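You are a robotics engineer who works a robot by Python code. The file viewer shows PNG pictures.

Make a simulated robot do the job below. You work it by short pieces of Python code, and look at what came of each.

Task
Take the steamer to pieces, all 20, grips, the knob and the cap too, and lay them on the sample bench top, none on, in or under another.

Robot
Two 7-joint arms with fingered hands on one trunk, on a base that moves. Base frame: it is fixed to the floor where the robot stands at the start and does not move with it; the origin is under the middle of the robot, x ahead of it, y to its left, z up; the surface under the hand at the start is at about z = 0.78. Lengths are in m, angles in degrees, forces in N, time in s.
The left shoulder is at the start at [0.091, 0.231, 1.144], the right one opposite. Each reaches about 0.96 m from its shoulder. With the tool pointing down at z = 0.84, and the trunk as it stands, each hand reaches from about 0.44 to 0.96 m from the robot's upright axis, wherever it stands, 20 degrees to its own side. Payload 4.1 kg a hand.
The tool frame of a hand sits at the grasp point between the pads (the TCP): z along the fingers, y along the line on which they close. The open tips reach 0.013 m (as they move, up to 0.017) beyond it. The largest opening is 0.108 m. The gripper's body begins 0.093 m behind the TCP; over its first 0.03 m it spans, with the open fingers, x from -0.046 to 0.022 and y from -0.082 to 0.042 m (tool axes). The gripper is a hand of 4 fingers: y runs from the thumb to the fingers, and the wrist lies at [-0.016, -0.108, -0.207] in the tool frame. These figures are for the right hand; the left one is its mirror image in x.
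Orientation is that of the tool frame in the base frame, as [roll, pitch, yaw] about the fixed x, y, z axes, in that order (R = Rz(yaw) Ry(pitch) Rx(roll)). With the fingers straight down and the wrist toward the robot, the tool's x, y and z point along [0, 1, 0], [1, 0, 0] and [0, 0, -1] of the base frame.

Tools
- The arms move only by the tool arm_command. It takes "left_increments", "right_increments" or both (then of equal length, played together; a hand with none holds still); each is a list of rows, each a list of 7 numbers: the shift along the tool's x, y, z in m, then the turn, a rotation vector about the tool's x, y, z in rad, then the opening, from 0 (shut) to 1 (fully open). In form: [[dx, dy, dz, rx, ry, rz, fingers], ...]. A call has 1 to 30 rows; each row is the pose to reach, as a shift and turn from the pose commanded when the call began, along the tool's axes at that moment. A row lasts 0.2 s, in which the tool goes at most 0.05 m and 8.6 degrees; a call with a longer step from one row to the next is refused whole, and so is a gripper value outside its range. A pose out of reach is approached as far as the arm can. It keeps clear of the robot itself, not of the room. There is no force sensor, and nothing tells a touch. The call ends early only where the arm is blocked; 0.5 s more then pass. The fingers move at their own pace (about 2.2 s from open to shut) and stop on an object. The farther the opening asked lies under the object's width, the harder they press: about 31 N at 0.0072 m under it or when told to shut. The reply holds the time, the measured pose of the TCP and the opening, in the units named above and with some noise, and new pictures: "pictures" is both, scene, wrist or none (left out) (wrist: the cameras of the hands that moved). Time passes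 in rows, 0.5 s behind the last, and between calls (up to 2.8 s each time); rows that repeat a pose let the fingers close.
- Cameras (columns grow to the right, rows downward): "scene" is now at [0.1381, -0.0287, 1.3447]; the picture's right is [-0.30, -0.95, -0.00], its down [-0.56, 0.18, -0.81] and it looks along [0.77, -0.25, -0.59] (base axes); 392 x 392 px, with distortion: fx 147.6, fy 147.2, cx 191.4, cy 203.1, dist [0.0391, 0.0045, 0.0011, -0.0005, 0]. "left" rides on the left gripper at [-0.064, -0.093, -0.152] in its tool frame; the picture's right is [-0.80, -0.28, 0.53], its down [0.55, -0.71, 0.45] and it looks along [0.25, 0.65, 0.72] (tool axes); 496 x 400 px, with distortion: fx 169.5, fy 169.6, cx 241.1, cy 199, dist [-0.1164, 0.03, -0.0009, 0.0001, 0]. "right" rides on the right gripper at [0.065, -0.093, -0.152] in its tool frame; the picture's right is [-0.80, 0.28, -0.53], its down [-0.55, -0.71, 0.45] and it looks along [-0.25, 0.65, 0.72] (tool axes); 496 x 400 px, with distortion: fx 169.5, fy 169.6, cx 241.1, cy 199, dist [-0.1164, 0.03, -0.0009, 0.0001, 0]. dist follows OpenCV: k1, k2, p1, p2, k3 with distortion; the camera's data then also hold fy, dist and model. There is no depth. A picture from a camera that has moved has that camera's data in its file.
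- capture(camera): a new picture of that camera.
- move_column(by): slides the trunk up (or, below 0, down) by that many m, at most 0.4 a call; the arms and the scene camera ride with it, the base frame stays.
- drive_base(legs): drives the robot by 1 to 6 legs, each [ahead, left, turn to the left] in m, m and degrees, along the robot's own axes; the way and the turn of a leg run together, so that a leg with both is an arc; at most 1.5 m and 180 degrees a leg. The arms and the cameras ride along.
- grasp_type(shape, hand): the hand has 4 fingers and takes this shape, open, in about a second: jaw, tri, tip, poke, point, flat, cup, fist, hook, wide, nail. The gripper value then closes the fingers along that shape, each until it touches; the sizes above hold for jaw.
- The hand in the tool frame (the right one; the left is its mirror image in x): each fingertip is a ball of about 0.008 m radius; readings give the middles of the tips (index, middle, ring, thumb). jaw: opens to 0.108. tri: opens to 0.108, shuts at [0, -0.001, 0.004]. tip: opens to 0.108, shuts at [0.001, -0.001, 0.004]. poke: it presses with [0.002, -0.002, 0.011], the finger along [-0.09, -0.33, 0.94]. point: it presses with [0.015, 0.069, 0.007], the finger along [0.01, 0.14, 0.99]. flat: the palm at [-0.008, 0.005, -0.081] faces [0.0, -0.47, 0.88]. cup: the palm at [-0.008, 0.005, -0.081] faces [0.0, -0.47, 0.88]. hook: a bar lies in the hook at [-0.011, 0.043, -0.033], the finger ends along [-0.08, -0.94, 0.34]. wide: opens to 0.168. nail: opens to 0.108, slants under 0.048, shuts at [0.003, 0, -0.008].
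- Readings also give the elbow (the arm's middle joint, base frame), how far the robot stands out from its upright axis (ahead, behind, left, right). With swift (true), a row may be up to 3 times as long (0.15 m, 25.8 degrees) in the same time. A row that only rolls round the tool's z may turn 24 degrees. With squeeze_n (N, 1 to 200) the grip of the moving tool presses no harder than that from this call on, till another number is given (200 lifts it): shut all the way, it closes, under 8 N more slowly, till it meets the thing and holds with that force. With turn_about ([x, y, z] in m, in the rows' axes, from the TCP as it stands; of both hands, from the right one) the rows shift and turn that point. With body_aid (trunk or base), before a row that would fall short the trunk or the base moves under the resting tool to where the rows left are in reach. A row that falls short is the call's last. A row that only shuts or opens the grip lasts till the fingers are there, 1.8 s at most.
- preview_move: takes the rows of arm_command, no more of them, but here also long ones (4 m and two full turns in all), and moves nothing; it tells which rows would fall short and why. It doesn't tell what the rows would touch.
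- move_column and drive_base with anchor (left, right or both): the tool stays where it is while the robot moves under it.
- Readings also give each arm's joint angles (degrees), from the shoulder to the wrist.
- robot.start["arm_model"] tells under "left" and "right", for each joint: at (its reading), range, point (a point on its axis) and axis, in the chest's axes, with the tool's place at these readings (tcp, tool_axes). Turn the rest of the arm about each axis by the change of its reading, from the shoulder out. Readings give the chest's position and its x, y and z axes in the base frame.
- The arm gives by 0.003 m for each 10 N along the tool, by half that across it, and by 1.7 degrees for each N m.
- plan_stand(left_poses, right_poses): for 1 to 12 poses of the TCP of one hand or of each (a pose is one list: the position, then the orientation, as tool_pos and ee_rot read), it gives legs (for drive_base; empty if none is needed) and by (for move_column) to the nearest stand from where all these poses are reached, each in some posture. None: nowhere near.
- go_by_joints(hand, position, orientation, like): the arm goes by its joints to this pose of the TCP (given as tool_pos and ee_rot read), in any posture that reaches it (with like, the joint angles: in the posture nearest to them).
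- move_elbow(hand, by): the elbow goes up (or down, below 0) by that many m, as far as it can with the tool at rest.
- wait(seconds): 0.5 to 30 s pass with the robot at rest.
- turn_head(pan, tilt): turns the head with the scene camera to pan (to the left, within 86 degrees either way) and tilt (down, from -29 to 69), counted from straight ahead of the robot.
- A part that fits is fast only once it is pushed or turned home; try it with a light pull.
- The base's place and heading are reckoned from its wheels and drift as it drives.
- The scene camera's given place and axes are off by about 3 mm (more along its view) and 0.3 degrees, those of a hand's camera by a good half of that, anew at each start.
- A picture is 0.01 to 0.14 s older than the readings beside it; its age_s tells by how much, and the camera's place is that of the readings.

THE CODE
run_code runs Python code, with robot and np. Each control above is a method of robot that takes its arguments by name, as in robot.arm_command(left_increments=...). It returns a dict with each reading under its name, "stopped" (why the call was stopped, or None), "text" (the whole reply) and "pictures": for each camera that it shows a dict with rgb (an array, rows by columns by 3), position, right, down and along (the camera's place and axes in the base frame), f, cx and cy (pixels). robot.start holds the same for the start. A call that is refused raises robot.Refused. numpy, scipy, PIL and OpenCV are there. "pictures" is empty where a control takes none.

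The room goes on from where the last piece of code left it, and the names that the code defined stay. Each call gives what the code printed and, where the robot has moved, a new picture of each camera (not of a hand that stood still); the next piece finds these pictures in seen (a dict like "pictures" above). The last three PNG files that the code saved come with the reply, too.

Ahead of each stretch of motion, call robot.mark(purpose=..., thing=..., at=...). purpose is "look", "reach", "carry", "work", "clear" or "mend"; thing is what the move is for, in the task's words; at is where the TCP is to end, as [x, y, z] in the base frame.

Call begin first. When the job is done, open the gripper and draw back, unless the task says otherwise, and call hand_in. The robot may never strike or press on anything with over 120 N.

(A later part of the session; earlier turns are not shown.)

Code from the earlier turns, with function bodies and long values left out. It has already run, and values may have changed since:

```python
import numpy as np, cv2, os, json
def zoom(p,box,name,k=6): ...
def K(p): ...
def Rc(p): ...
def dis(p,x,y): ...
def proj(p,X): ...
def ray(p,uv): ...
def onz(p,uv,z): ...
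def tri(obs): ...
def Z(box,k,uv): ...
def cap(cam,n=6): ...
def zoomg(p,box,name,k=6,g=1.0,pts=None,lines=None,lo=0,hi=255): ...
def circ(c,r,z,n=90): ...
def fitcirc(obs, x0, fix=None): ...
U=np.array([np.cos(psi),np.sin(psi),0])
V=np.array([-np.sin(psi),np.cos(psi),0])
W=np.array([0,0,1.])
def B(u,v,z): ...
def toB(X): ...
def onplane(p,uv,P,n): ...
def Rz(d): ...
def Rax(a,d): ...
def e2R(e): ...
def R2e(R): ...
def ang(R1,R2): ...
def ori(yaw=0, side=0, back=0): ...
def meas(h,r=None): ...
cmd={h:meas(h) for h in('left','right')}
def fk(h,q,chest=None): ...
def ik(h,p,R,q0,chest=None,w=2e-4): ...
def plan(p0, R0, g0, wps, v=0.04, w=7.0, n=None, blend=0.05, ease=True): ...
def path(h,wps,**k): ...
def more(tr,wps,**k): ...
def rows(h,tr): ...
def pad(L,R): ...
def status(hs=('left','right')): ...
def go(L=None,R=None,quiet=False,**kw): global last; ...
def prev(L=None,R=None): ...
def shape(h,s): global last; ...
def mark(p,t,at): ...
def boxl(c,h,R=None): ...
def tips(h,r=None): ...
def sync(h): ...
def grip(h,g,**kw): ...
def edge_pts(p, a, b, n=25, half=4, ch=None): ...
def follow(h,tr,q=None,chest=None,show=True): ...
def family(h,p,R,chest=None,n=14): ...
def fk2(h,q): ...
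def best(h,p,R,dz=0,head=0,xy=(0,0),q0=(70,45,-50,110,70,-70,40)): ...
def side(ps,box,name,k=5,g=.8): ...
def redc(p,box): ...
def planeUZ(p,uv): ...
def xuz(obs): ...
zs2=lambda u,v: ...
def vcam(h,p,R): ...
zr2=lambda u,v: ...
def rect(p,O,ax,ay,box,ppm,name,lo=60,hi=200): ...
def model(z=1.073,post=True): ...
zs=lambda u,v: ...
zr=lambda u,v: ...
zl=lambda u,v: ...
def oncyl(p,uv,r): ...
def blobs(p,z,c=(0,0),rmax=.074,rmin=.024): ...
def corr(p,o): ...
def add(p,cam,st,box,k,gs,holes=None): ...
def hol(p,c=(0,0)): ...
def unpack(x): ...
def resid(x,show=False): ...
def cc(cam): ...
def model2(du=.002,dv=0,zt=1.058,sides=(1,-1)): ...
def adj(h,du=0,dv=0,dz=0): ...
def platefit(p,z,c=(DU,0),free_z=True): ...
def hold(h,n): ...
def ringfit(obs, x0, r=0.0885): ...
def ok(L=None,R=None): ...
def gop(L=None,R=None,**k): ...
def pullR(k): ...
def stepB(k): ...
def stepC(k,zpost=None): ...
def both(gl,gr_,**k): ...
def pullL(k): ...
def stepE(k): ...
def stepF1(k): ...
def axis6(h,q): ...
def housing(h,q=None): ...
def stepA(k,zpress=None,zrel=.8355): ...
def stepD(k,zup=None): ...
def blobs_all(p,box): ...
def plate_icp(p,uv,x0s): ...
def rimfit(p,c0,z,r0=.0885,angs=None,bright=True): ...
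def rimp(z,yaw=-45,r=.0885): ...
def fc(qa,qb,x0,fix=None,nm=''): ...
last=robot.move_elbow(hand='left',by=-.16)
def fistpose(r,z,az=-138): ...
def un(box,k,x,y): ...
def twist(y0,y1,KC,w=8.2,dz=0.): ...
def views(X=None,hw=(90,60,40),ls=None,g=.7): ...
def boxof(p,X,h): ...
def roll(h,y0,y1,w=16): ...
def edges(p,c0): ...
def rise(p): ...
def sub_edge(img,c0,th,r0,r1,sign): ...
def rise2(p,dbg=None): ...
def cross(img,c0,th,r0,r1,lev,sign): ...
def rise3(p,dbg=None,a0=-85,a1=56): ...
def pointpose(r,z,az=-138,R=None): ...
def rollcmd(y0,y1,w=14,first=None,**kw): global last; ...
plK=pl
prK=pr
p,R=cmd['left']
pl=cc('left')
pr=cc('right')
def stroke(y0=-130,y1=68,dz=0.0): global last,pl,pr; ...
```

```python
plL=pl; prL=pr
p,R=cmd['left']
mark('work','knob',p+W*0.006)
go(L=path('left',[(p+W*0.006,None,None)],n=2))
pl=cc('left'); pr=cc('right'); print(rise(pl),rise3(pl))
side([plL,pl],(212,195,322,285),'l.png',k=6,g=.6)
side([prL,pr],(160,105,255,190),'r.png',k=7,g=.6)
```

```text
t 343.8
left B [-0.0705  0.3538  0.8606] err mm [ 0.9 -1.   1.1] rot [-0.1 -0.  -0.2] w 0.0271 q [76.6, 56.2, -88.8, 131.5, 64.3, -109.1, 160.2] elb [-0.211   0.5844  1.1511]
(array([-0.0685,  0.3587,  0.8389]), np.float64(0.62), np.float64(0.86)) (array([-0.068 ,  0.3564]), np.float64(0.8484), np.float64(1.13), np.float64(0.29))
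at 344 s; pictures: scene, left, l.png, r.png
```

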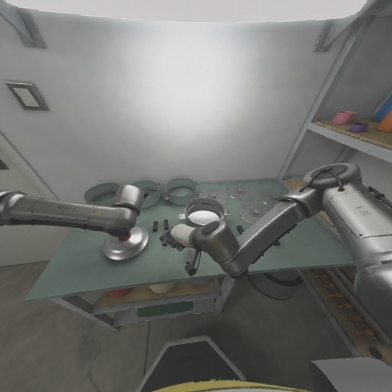

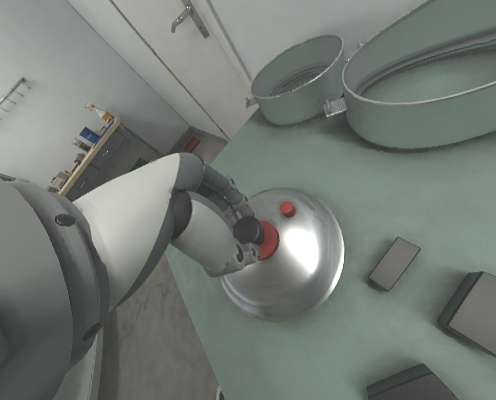

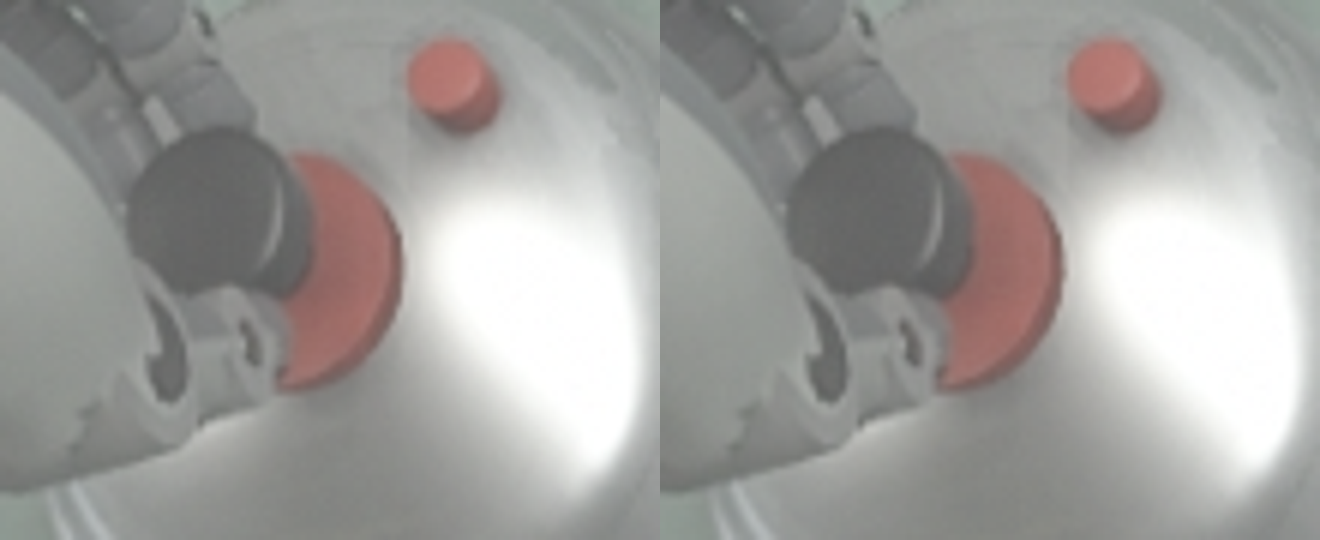

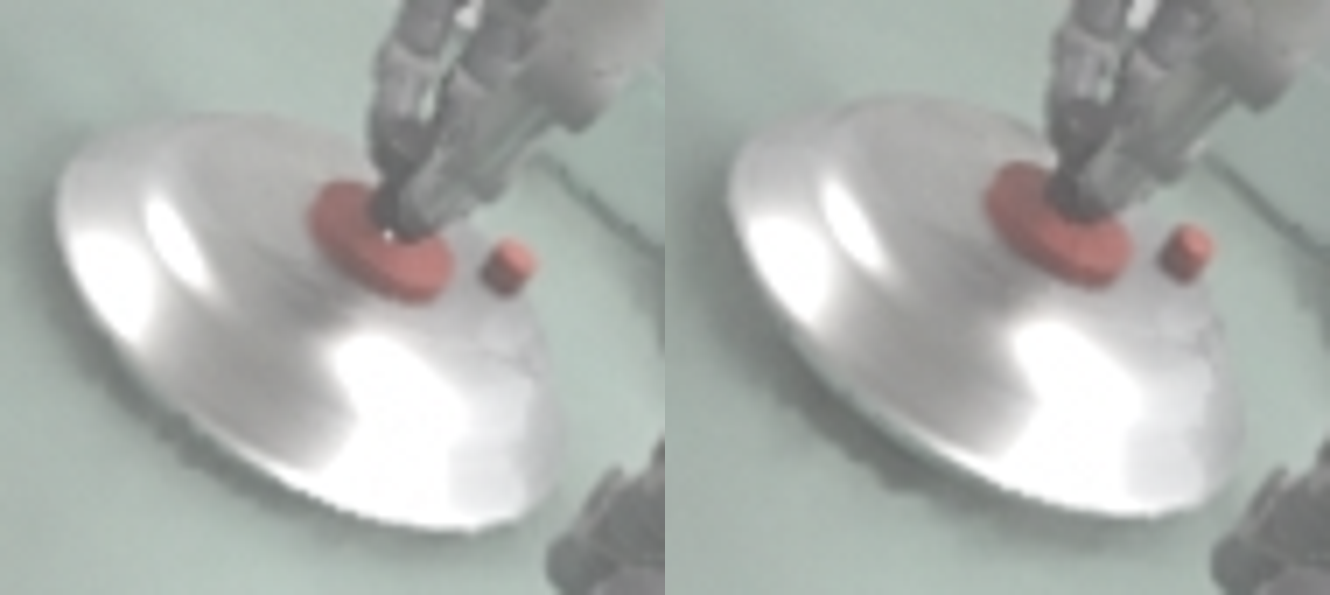

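```python
def stroke(y0=-130,y1=68,dz=0.0,down=0.004):
    global last,pl,pr,plP,prP
    plP,prP=pl,pr
    p,R=cmd['left']; p=p-W*down
    mark('work','knob',p)
    go([(p,R,0.)],quiet=True); grip('left',0.42,quiet=True)
    mark('reach','knob',p)
    rollcmd(y1,y0,16)
    pl=cc('left'); c=rise3(pl)[0]; m=toB(meas('left')[0]); d=c-np.array([0,0.0005])-m[:2]; print('centre',c,'off',d)
    if np.linalg.norm(d)>0.007: raise RuntimeError('off centre')
    p=p+U*d[0]*.7+V*d[1]*.7+W*dz; go([(p,cmd['left'][1],0.36)],quiet=True)
    grip('left',0.0); print(last['left_fingertips'])
    mark('work','knob',p+W*0.005)
    p0,R0=cmd['left']; n=15; wt=np.ones(n); wt[0]=.35; wt[1]=.8; wt[-1]=.8
    tot=y1-y0; an=list(np.cumsum(wt)/wt.sum()*(tot-8))+[tot-1,tot]
    zs=[0.0025]*n+[0.001,-0.005]
    rws=[[0,0,0.0025,0,0,0,0.]]+[[0,0,z,0,0,-float(np.radians(a)),0.] for a,z in zip(an,zs)]
    pv=robot.preview_move(left_increments=rws)
    if 'every row is in reach' not in pv['text']: print(pv['text']); raise RuntimeError('reach')
    last=robot.arm_command(left_increments=rws); cmd['left']=(p0+W*0.005,ori(y1))
    if last['stopped']: print(last['text']); raise RuntimeError('stopped')
    print('t',last['t']); status(['left'])
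    pl=cc('left'); pr=cc('right'); print(rise(pl),rise2(pl),rise3(pl))
    side([plP,pl],(212,195,322,285),'l.png',k=6,g=.6)
    side([prL,pr],(160,105,255,190),'r.png',k=7,g=.6)
stroke(down=0.0095,dz=0.0005)
```

```text
t 349.9
left B [-0.0719  0.3535  0.8514] err mm [-0.4 -1.3  1.4] rot [-0.3  0.1 -0. ] w 0.0478 q [83.4, 64.9, -91.5, 101.6, 134.6, -67.3, -92.4] elb [-0.242   0.6154  1.2039]
centre [-0.07    0.3563] off [0.0019 0.0023]
t 351.7
left B [-0.0696  0.3561  0.8506] err mm [ 0.6 -0.3  0.1] rot [-0.   0.2  0.2] w 0.0312 q [83.4, 64.8, -91.5, 101.2, 134.6, -67.6, -92.3] elb [-0.2419  0.6147  1.2068]
[[-0.009, 0.0189, 0.0042], [0.0092, 0.0207, 0.0037], [0.0271, -0.0067, -0.0596], [0.0022, -0.0256, 0.0031]]
t 356.0
left B [-0.0704  0.3561  0.8554] err mm [-0.2 -0.3 -0.1] rot [-0.2 -0.1 -0.1] w 0.024 q [75.0, 55.8, -89.5, 130.7, 62.1, -108.6, 160.1] elb [-0.2133  0.5861  1.1536]
(array([-0.0708,  0.3569,  0.8385]), np.float64(0.72), np.float64(0.63)) (array([-0.0706,  0.3546]), np.float64(0.8446), np.float64(0.855), np.float64(0.72), np.float64(0.13), np.float64(0.21)) (array([-0.0705,  0.3541]), np.float64(0.8478), np.float64(0.79), np.float64(0.21))
at 356 s; pictures: scene, left, l.png, r.png
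```

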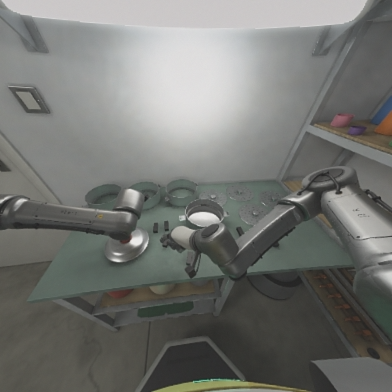

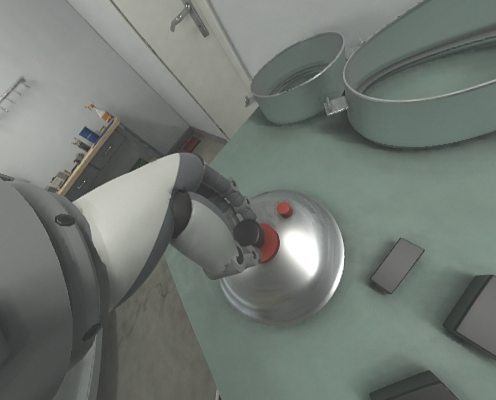

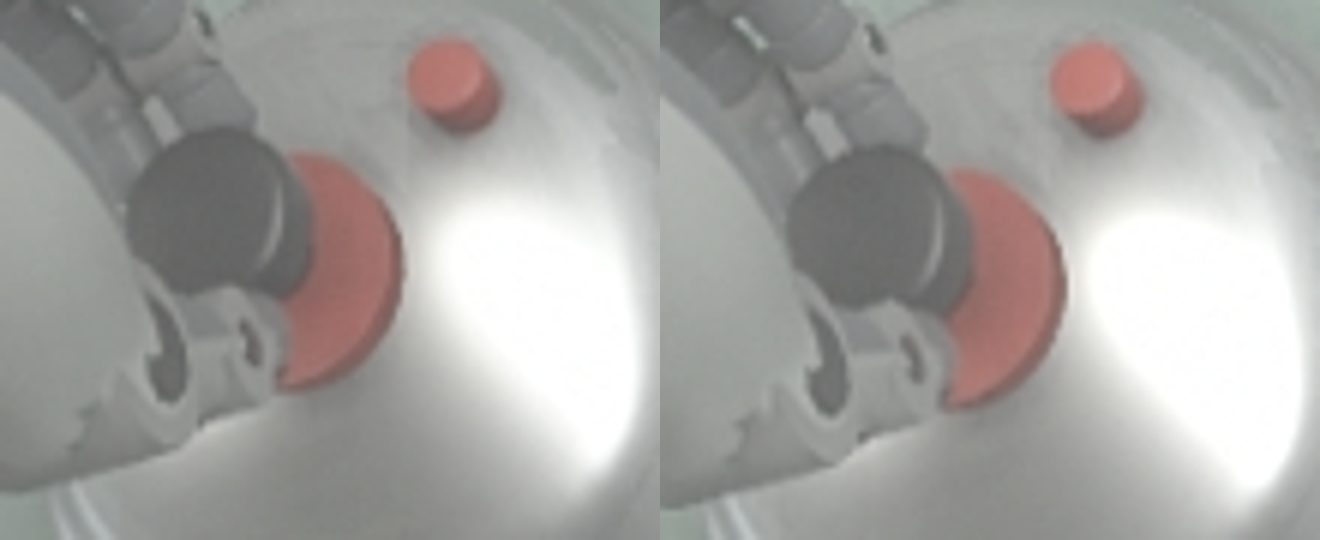

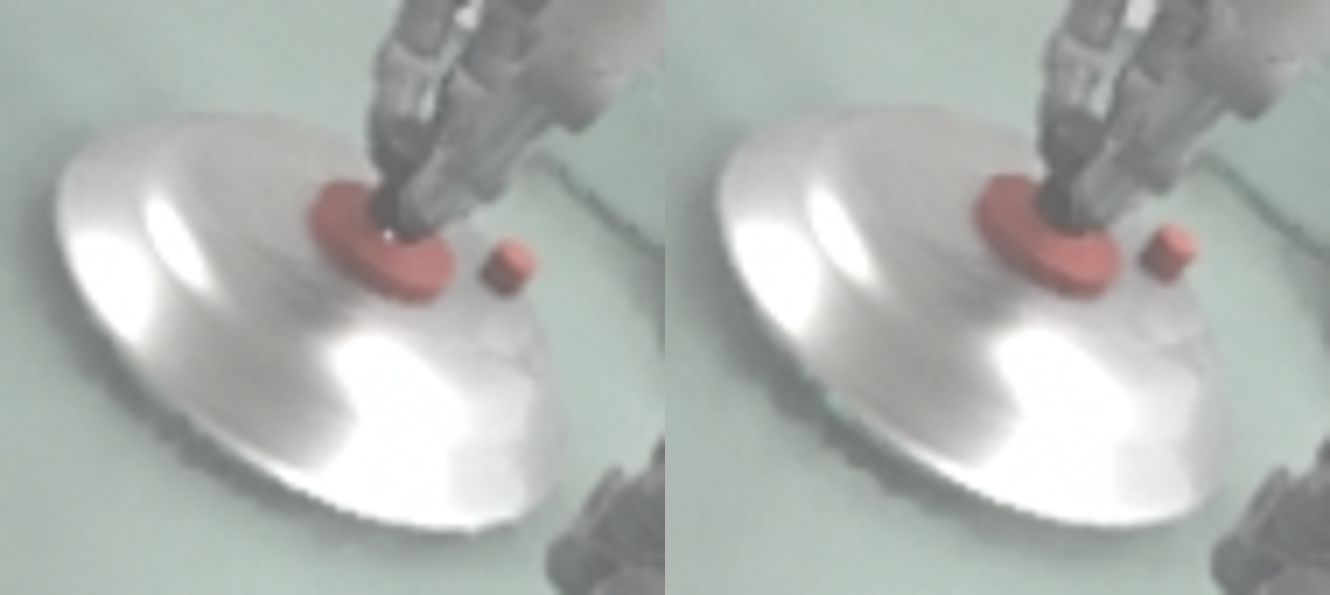

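```python
stroke(down=0.0045,dz=0.0005)
```

```text
t 362.4
left B [-0.0706  0.3566  0.8513] err mm [-0.4  0.1  0.3] rot [-0.2 -0.  -0. ] w 0.0471 q [82.1, 64.7, -90.9, 101.4, 133.5, -67.0, -92.6] elb [-0.2391  0.618   1.208 ]
centre [-0.0733  0.3508] off [-0.0027 -0.0063]
t 364.4
left B [-0.0717  0.3518  0.8534] err mm [ 0.4 -0.3  1.9] rot [0.  0.1 0.1] w 0.0268 q [82.4, 64.4, -90.8, 101.8, 133.4, -66.9, -91.7] elb [-0.2417  0.6124  1.2073]
[[-0.0091, 0.0241, 0.0042], [0.0111, 0.0212, 0.0032], [0.0269, -0.0064, -0.0653], [0.0008, -0.0198, 0.0031]]
t 368.7
left B [-0.0722  0.3506  0.8554] err mm [-0.1 -1.4 -1.1] rot [-0.2  0.3 -0.1] w 0.0251 q [76.0, 55.2, -89.4, 130.8, 63.6, -108.8, 160.7] elb [-0.2067  0.5781  1.1517]
(array([-0.0683,  0.3509,  0.8395]), np.float64(0.6), np.float64(0.65)) (array([-0.0681,  0.349 ]), np.float64(0.8453), np.float64(0.856), np.float64(0.5), np.float64(0.1), np.float64(0.08)) (array([-0.0679,  0.3483]), np.float64(0.8491), np.float64(0.75), np.float64(0.14))
at 369 s; pictures: scene, left, l.png, r.png
```

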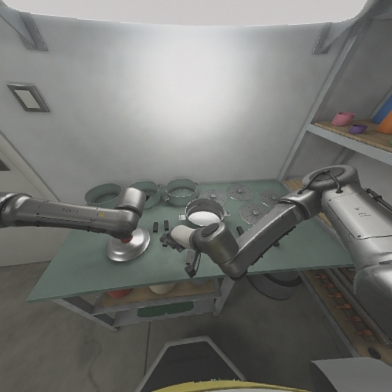

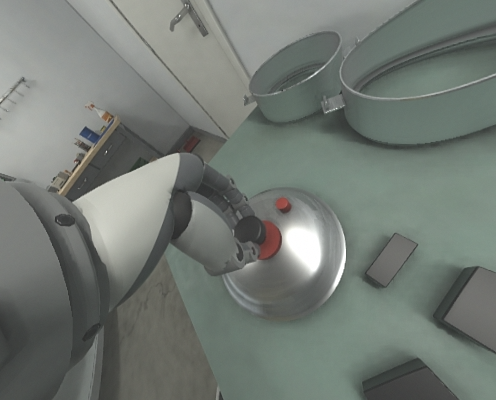

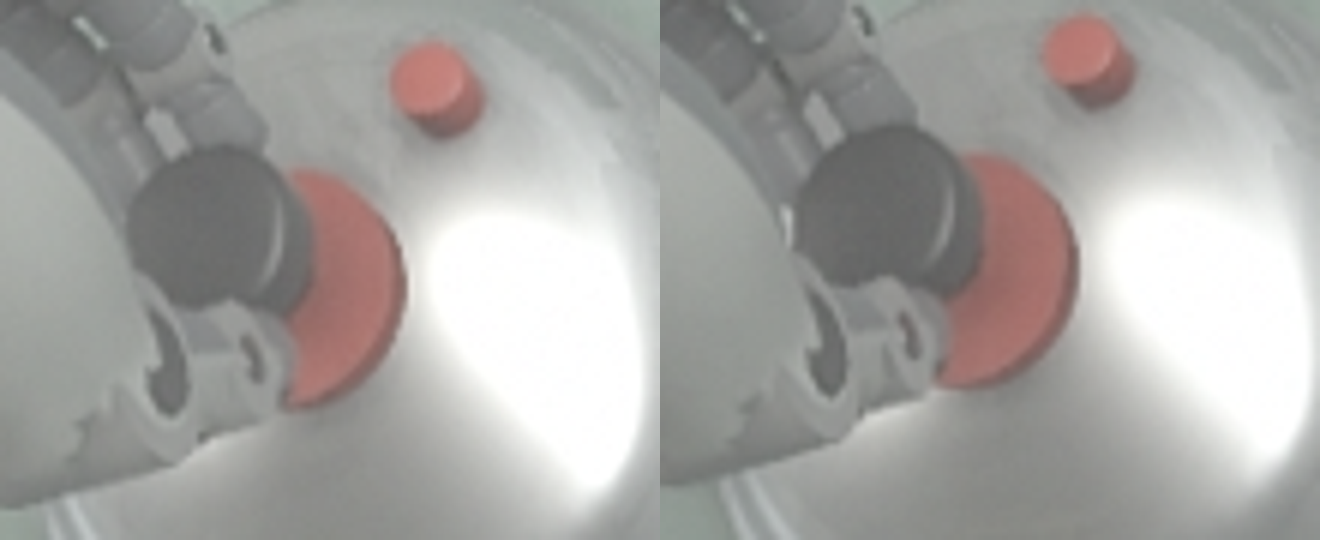

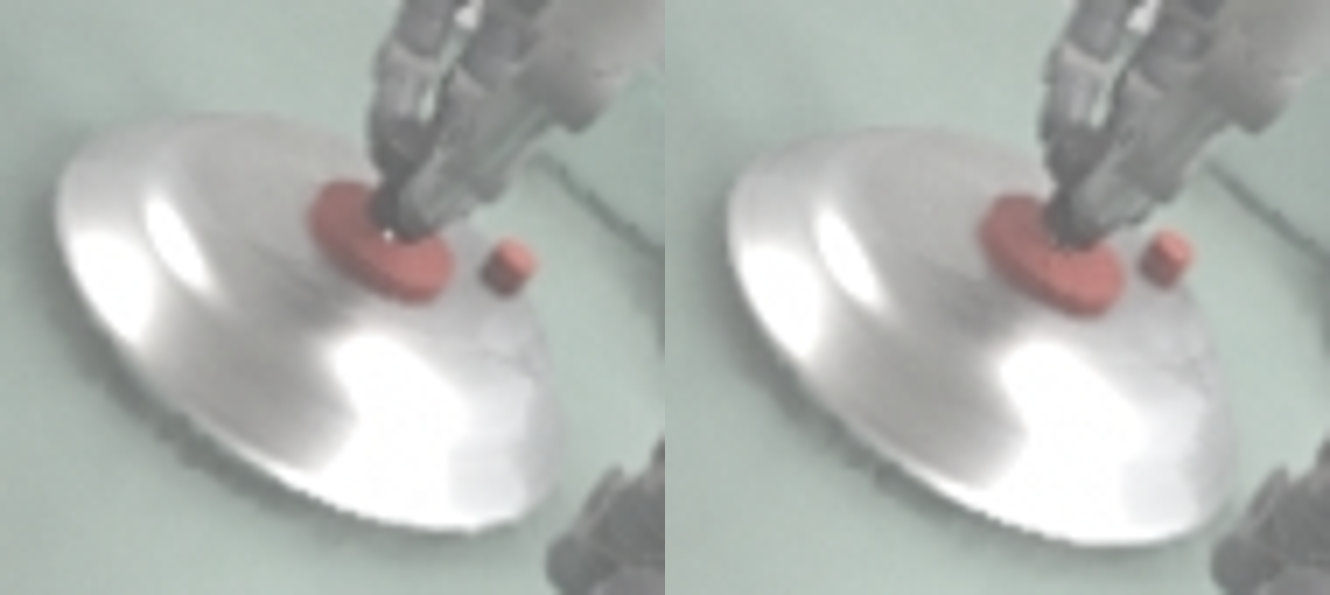

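```python
def stroke(y0=-130,y1=68,dz=0.0,down=0.004,up=0.0065,dv=0.):
    global last,pl,pr,plP,prP
    plP,prP=pl,pr
    p,R=cmd['left']; p=p-W*down+V*dv
    mark('work','knob',p)
    go([(p,R,0.)],quiet=True); grip('left',0.42,quiet=True)
    mark('reach','knob',p)
    rollcmd(y1,y0,16)
    pl=cc('left'); c=rise3(pl)[0]; m=toB(meas('left')[0]); d=c-np.array([0,0.0005])-m[:2]; print('centre',c,'off',d)
    if np.linalg.norm(d)>0.008: raise RuntimeError('off centre')
    p=p+U*d[0]*.7+V*d[1]*.7+W*dz; go([(p,cmd['left'][1],0.36)],quiet=True)
    grip('left',0.0); print(last['left_fingertips'])
    mark('work','knob',p+W*up)
    p0,R0=cmd['left']; n=15; wt=np.ones(n); wt[0]=.35; wt[1]=.8; wt[-1]=.8
    tot=y1-y0; an=list(np.cumsum(wt)/wt.sum()*(tot-8))+[tot-1,tot]
    zs=[0.0025]*n+[0.001,-up]
    rws=[[0,0,0.0025,0,0,0,0.]]+[[0,0,z,0,0,-float(np.radians(a)),0.] for a,z in zip(an,zs)]
    pv=robot.preview_move(left_increments=rws)
    if 'every row is in reach' not in pv['text']: print(pv['text']); raise RuntimeError('reach')
    last=robot.arm_command(left_increments=rws); cmd['left']=(p0+W*up,ori(y1))
    if last['stopped']: print(last['text']); raise RuntimeError('stopped')
    print('t',last['t']); status(['left'])
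    pl=cc('left'); pr=cc('right'); print(rise(pl),rise2(pl),rise3(pl))
    side([plP,pl],(212,195,322,285),'l.png',k=6,g=.6)
    side([prL,pr],(160,105,255,190),'r.png',k=7,g=.6)
stroke(down=0.004,dz=0.0005,dv=0.002)
```

```text
t 374.9
left B [-0.0719  0.3531  0.8538] err mm [ 0.1 -1.   1.3] rot [-0.5  0.  -0.1] w 0.0466 q [82.4, 65.0, -90.3, 102.1, 133.6, -67.2, -91.9] elb [-0.2433  0.616   1.204 ]
centre [-0.069   0.3508] off [ 0.0029 -0.0028]
t 377.0
left B [-0.07    0.3523  0.855 ] err mm [0.  0.2 2. ] rot [-0.3  0.   0.1] w 0.0266 q [82.8, 64.4, -91.3, 101.5, 133.9, -66.7, -92.1] elb [-0.2365  0.6097  1.2109]
[[-0.0098, 0.0202, 0.0037], [0.0101, 0.0214, 0.0047], [0.0278, -0.0063, -0.0652], [0.0011, -0.0204, 0.0035]]
t 381.4
left B [-0.07    0.3507  0.8592] err mm [ 0.  -1.4 -0.3] rot [-0.3 -0.1  0.1] w 0.0247 q [75.0, 55.2, -87.9, 130.7, 63.1, -110.0, 160.3] elb [-0.2102  0.5801  1.1479]
(array([-0.066 ,  0.3523,  0.8431]), np.float64(3.21), np.float64(3.12)) (array([-0.0685,  0.3481]), np.float64(0.8491), np.float64(0.8577), np.float64(0.69), np.float64(0.22), np.float64(0.33)) (array([-0.0682,  0.3479]), np.float64(0.8517), np.float64(1.36), np.float64(0.38))
at 381 s; pictures: scene, left, l.png, r.png
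```

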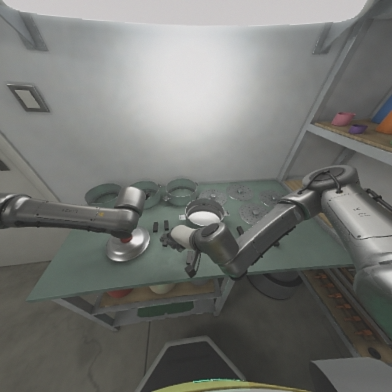

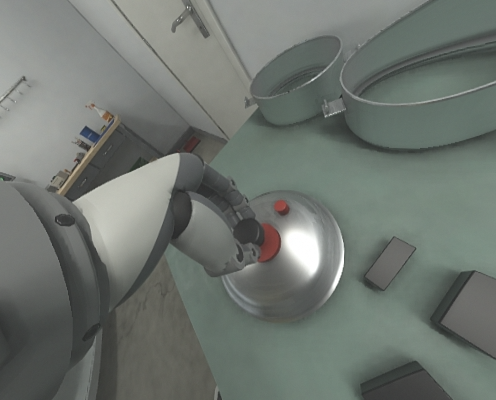

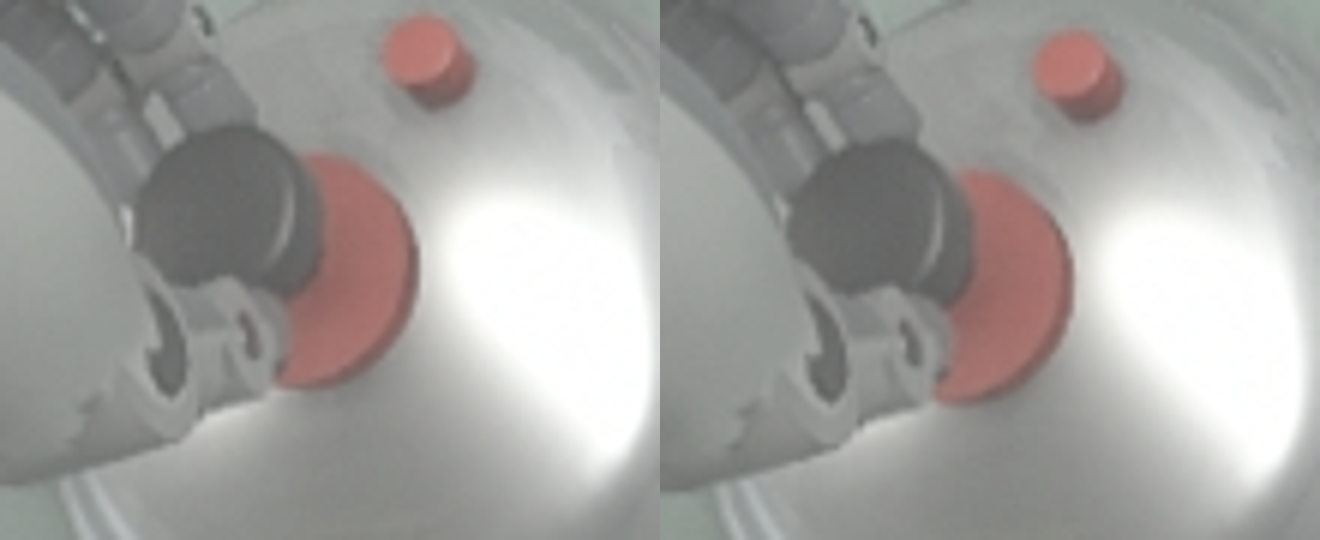

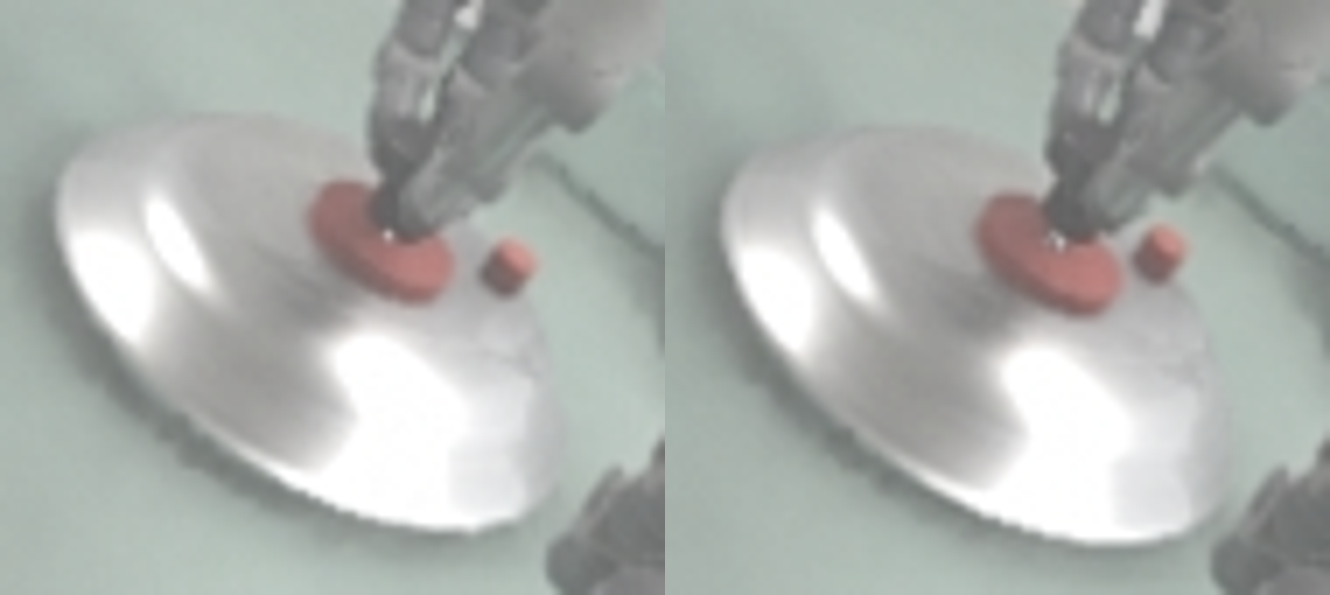

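```python
p,R=cmd['left']
mark('carry','knob',p+W*0.025)
go(L=path('left',[(p+W*0.025,None,None)],n=3))
pl=cc('left'); pr=cc('right'); ps=cc('scene')
LC=B(-0.069,0.349,0)
views(X=LC+W*.84,hw=(60,35,40))
```

```text
t 382.5
left B [-0.0691  0.3509  0.8866] err mm [ 0.9 -1.2  2.1] rot [-0.3 -0.2  0.1] w 0.0247 q [77.1, 56.5, -85.5, 131.9, 66.5, -111.5, 159.4] elb [-0.2119  0.5836  1.1631]
at 382 s; pictures: scene, left, l.png, r.png, s.png
```

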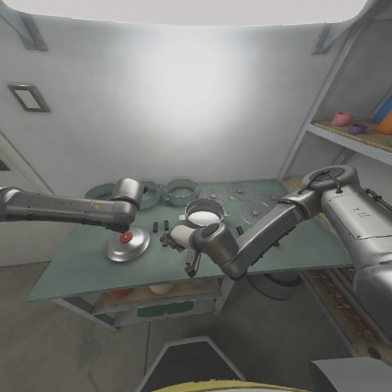

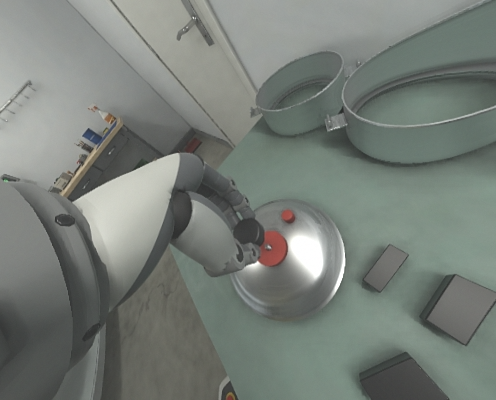

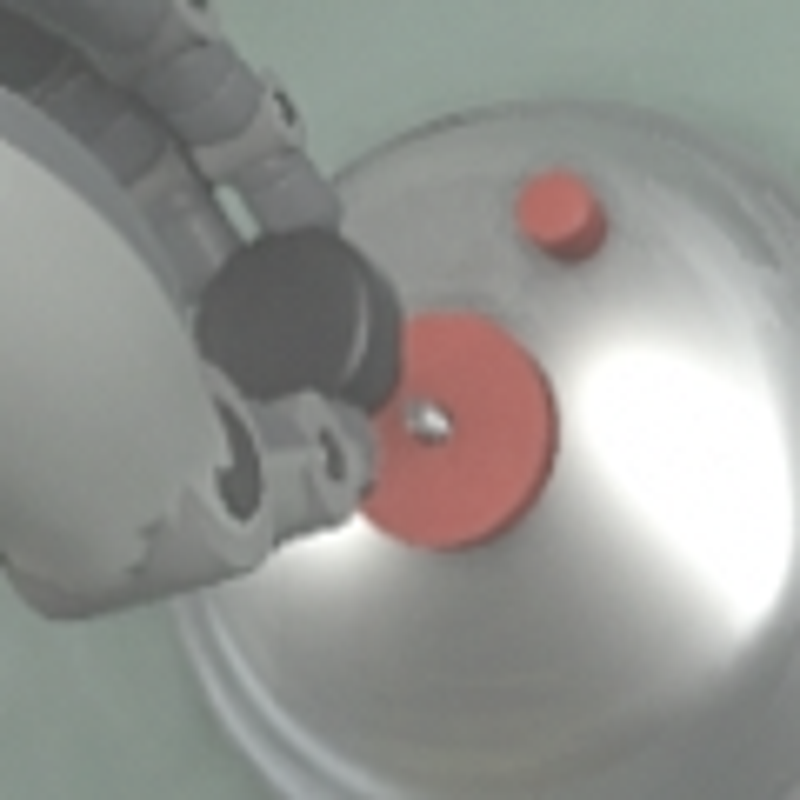

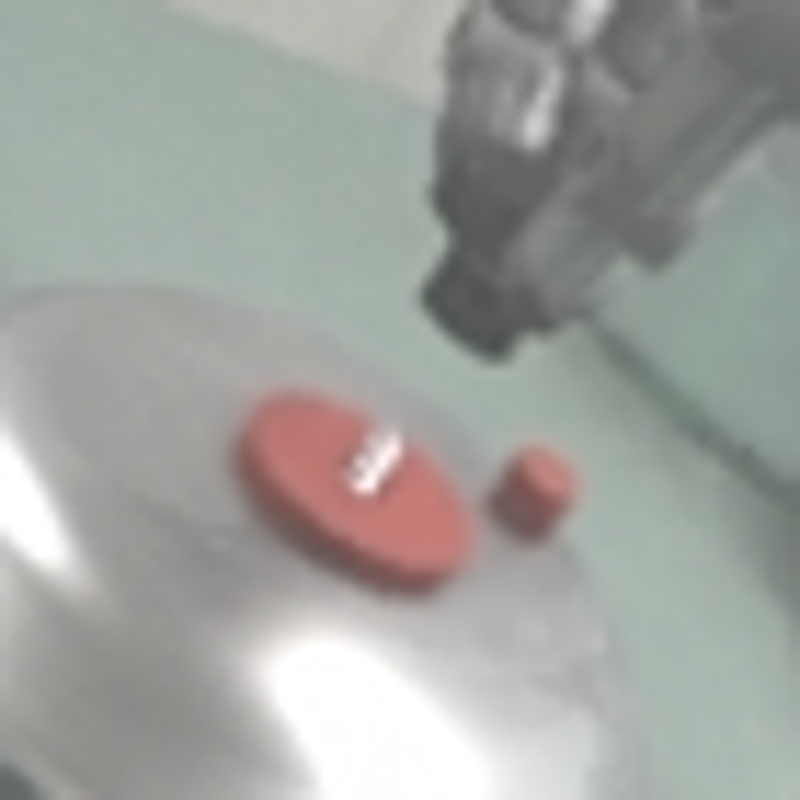

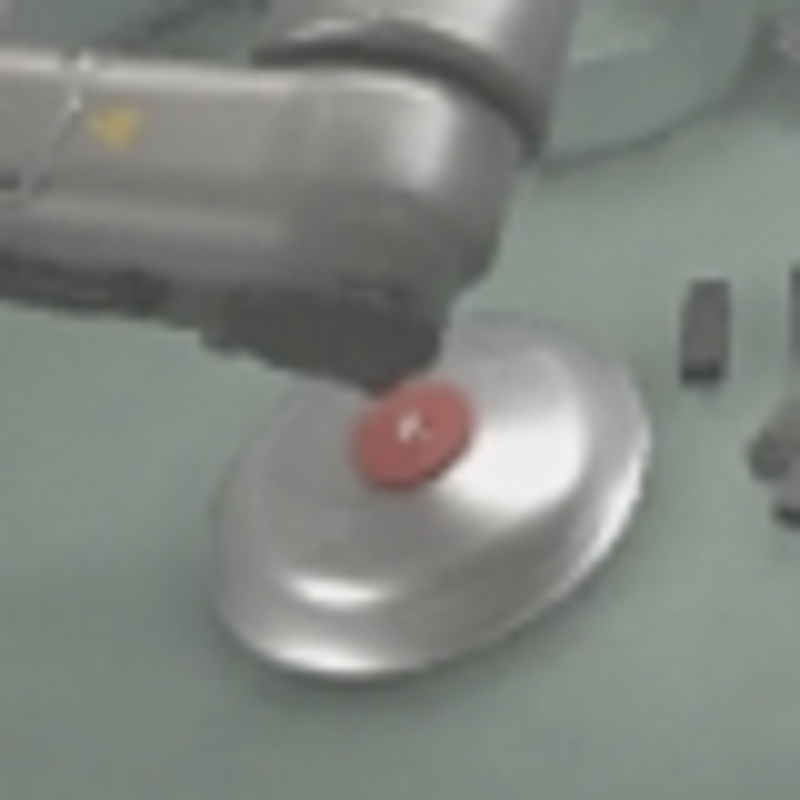

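```python
X0=LC+W*.84; b1=boxof(pl,X0,60); b2=boxof(pr,X0,35); k1=800/120; k2=800/70
for nm,a,b in (('stud base',(436,427),(362,482)),('stud top',(418,412),(388,438)),('cap top',(555,208),(548,470))):
    X,e=tri([(pl,un(b1,k1,*a)),(pr,un(b2,k2,*b))]); print(nm,toB(X),e)
o=[(pl,un(b1,k1,*q)) for q in [(410,318),(450,310),(500,328),(535,370),(546,420),(535,465),(500,510),(450,540),(400,540),(365,512)]]
o+=[(pr,un(b2,k2,*q)) for q in [(252,430),(265,398),(300,390),(350,405),(430,465),(468,520),(465,555),(430,572),(380,560),(300,505)]]
c,e=fitcirc(o,[LC[0],LC[1],.0237,.8235]); print('disc',toB(np.array([c[0],c[1],c[3]])),c[2],e)
pk,Rk=meas('left')
for z in (0.020,0.025,0.030): print(z,(np.array(proj(pr,pk-W*z)).ravel()+.5-np.array(b2[:2]))*k2)
print('cap L',toB(onz(pl,un(b1,k1,555,208),.8294)))
```

```text
stud base [-0.0694  0.3504  0.8224] [array([0.2, 0. ]), array([-0. , -0.1])]
stud top [-0.0688  0.3509  0.8323] [array([-0.2, -0. ]), array([0. , 0.1])]
cap top [-0.0194  0.3583  0.8282] [array([-0.2, -0. ]), array([0.1, 0.1])]
disc [-0.0688  0.3514  0.8225] 0.023814719621091978 [ 0.1  0.2 -0.4 -0.5 -0.3 -0.6 -1.1 -0.   0.7 -0.3 -0.7 -0.5  0.5  0.8 -0.4  0.2  0.2  1.2  1.2 -0.3]
0.02 [484.0096 289.9952]
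0.025 [469.2772 312.6368]
0.03 [454.7834 334.9571]
cap L [-0.0194  0.3574  0.8294]
at 382 s; pictures: none, as the robot has not moved
```

```python
LC=B(-0.069,0.351,0); CAP=B(-0.0194,0.358,0)
PK=B(0.01,0.505,0.8070)
tl=path('left',[(B(-0.02,0.45,0.88),ori(25),None),(PK+W*0.02,ori(0),None)],v=0.04,w=8,blend=0.04,ease=False)
tl[0]=((cmd['left'][0]+tl[0][0])/2*0+tl[0][0],tl[0][1],0.)
tl=more(tl,[(PK,None,None)],n=3)
print(len(tl)); follow('left',tl)
mark('carry','knob',PK)
gop(tl)
pl=cc('left'); pr=cc('right'); ps=cc('scene')
views(X=PK-W*.01,hw=(60,25,30))
```

```text
12
[ 65.  81. -97. 114.  31. -39.  84.] maxerr 0.0 elb [-0.34  0.7   1.17] wr [-0.07  0.52  0.97]
t 385.4
left B [0.0091 0.506  0.8074] err mm [-0.9  1.   0.4] rot [-0.3 -0.   0. ] w 0.0245 q [68.3, 81.6, -101.7, 114.7, 29.1, -37.6, 86.9] elb [-0.3449  0.6982  1.1851]
at 385 s; pictures: scene, left, l.png, r.png, s.png
```

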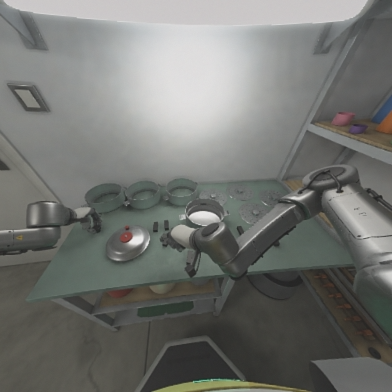

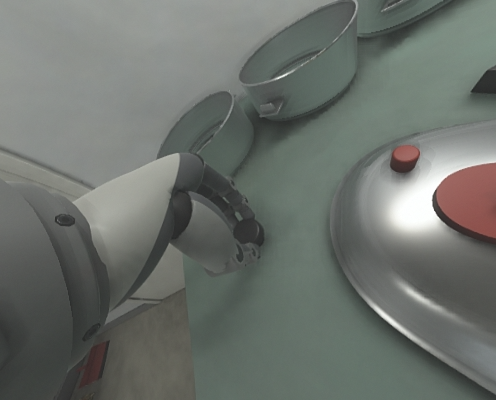

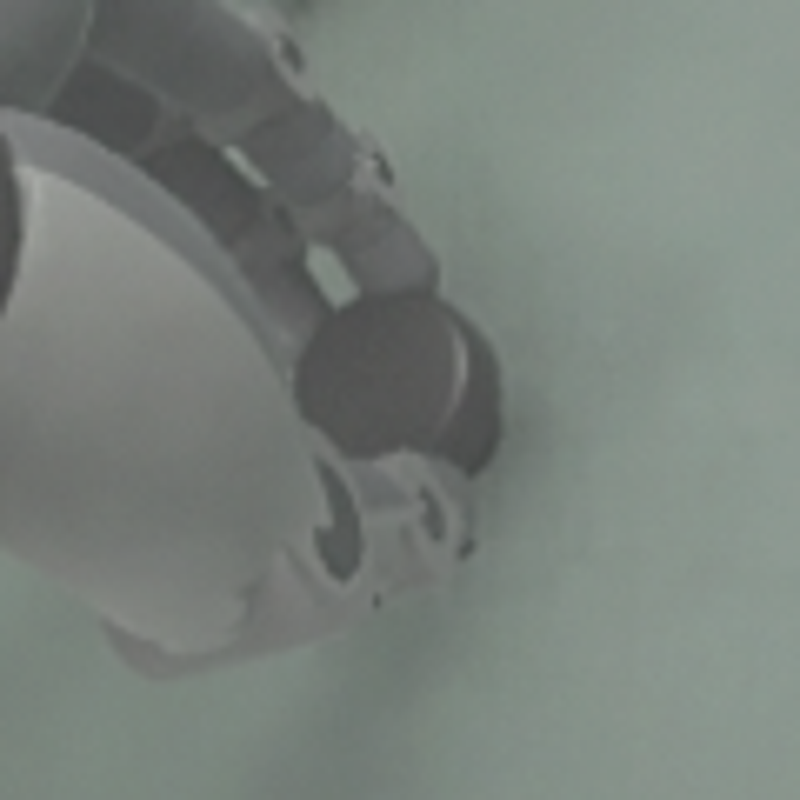

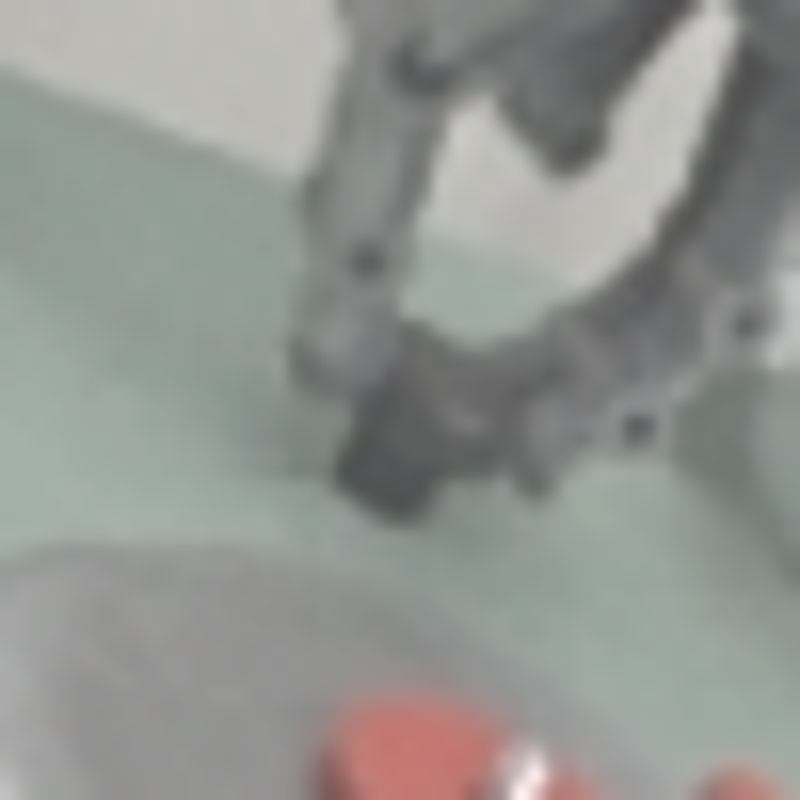

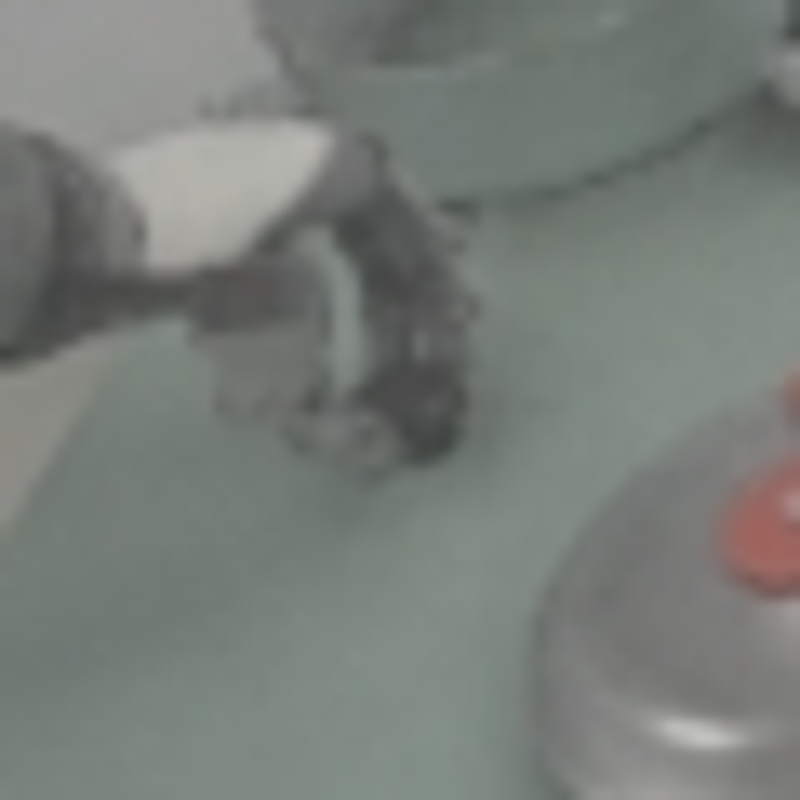

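```python
b2=boxof(pr,PK-W*.01,25); pk,Rk=meas('left')
for z in (0.7815,0.785,0.790): 
    X=pk.copy(); X[2]=z; print(z,(np.array(proj(pr,X)).ravel()+.5-np.array(b2[:2]))*16)
p,R=cmd['left']
go([(p-W*0.0015,R,0.)])
```

```text
0.7815 [376.2918 480.9073]
0.785 [385.055  465.4695]
0.79 [397.6979 443.2309]
t 386.1
left B [0.0099 0.5064 0.8078] err mm [-0.1  1.4  2.3] rot [-0.2 -0.1  0. ] w 0.0243 q [68.2, 81.5, -101.6, 114.4, 29.0, -37.6, 86.9] elb [-0.3427  0.6966  1.1776]
at 386 s; pictures: scene
```

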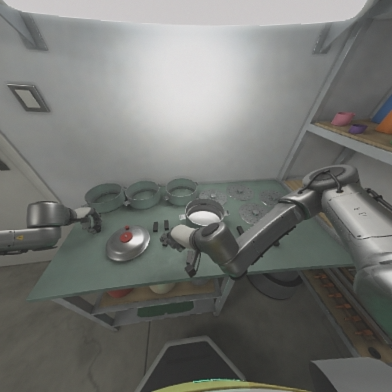

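```python
p,R=cmd['left']
mark('clear','knob',p+W*0.05)
grip('left',0.5)
assert last['left_width']>0.045
RD_=ori(-58,0,1.5)
pd=LC+W*0.831
tl=path('left',[(p+W*0.055,None,0.55),(LC+W*0.862+V*0.02,RD_,0.57),(pd,RD_,0.57)],v=0.04,w=8,blend=0.025)
offR=U*0.0005-V*0.001
RP=ori(42,0,-5)
trr=hold('right',2)
trr=more(trr,[(pointpose(0.07,0.85)+offR,RP,None),(pointpose(0.041,0.835)+offR,RP,None),(pointpose(0.041,0.825)+offR,RP,None)],v=0.03,blend=0.02)
print(len(tl),len(trr)); follow('left',tl); follow('right',trr)
mark('reach','red disc',pd)
gop(tl,trr)
print(last['left_fingertips'],[toB(x) for x in tips('left')],toB(tips('right')[0]))
pl=cc('left'); pr=cc('right'); ps=cc('scene')
views(X=LC+W*.825,hw=(70,60,50),ls=[circ(LC,.0238,.8225)])
```

```text
t 387.7
left B [0.0098 0.5039 0.8059] err mm [-0.2 -1.1  0.4] rot [-0.3 -0.   0. ] w 0.0547 q [68.0, 81.4, -101.6, 114.4, 28.8, -37.6, 87.0] elb [-0.3452  0.6965  1.1816]
12 9
[  86.   76. -118.  125.   51.  -14.   32.] maxerr 0.0 elb [-0.3   0.67  1.23] wr [-0.1   0.43  0.99]
[ 86.  24. -99. 119.  41. -62.  87.] maxerr 0.0 elb [-0.14 -0.13  1.14] wr [-0.17  0.21  1.  ]
t 390.6
left B [-0.0688  0.3521  0.8325] err mm [0.2 1.1 1.5] rot [-0.1 -0.   0.3] w 0.0607 q [85.5, 77.3, -117.1, 126.0, 49.6, -14.1, 33.0] elb [-0.3064  0.6674  1.231 ]
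right B [-0.1391  0.2633  0.831 ] err mm [-0.1 -3.2  0.6] rot [ 0.   0.  -0.2] w 0.1036 q [86.6, 23.7, -98.9, 119.3, 40.1, -62.6, 88.2] elb [-0.1437 -0.1327  1.1412]
[[-0.0098, 0.0377, 0.004], [0.0091, 0.0379, 0.004], [0.027, -0.0083, -0.0598], [0.0045, -0.039, 0.003]] [array([-0.0569,  0.3149,  0.8296]), array([-0.0408,  0.3248,  0.8296]), array([-0.0513,  0.3749,  0.892 ]), array([-0.0858,  0.3874,  0.8284])] [-0.0983  0.3182  0.8252]
at 391 s; pictures: scene, right, left, l.png, r.png, s.png
```

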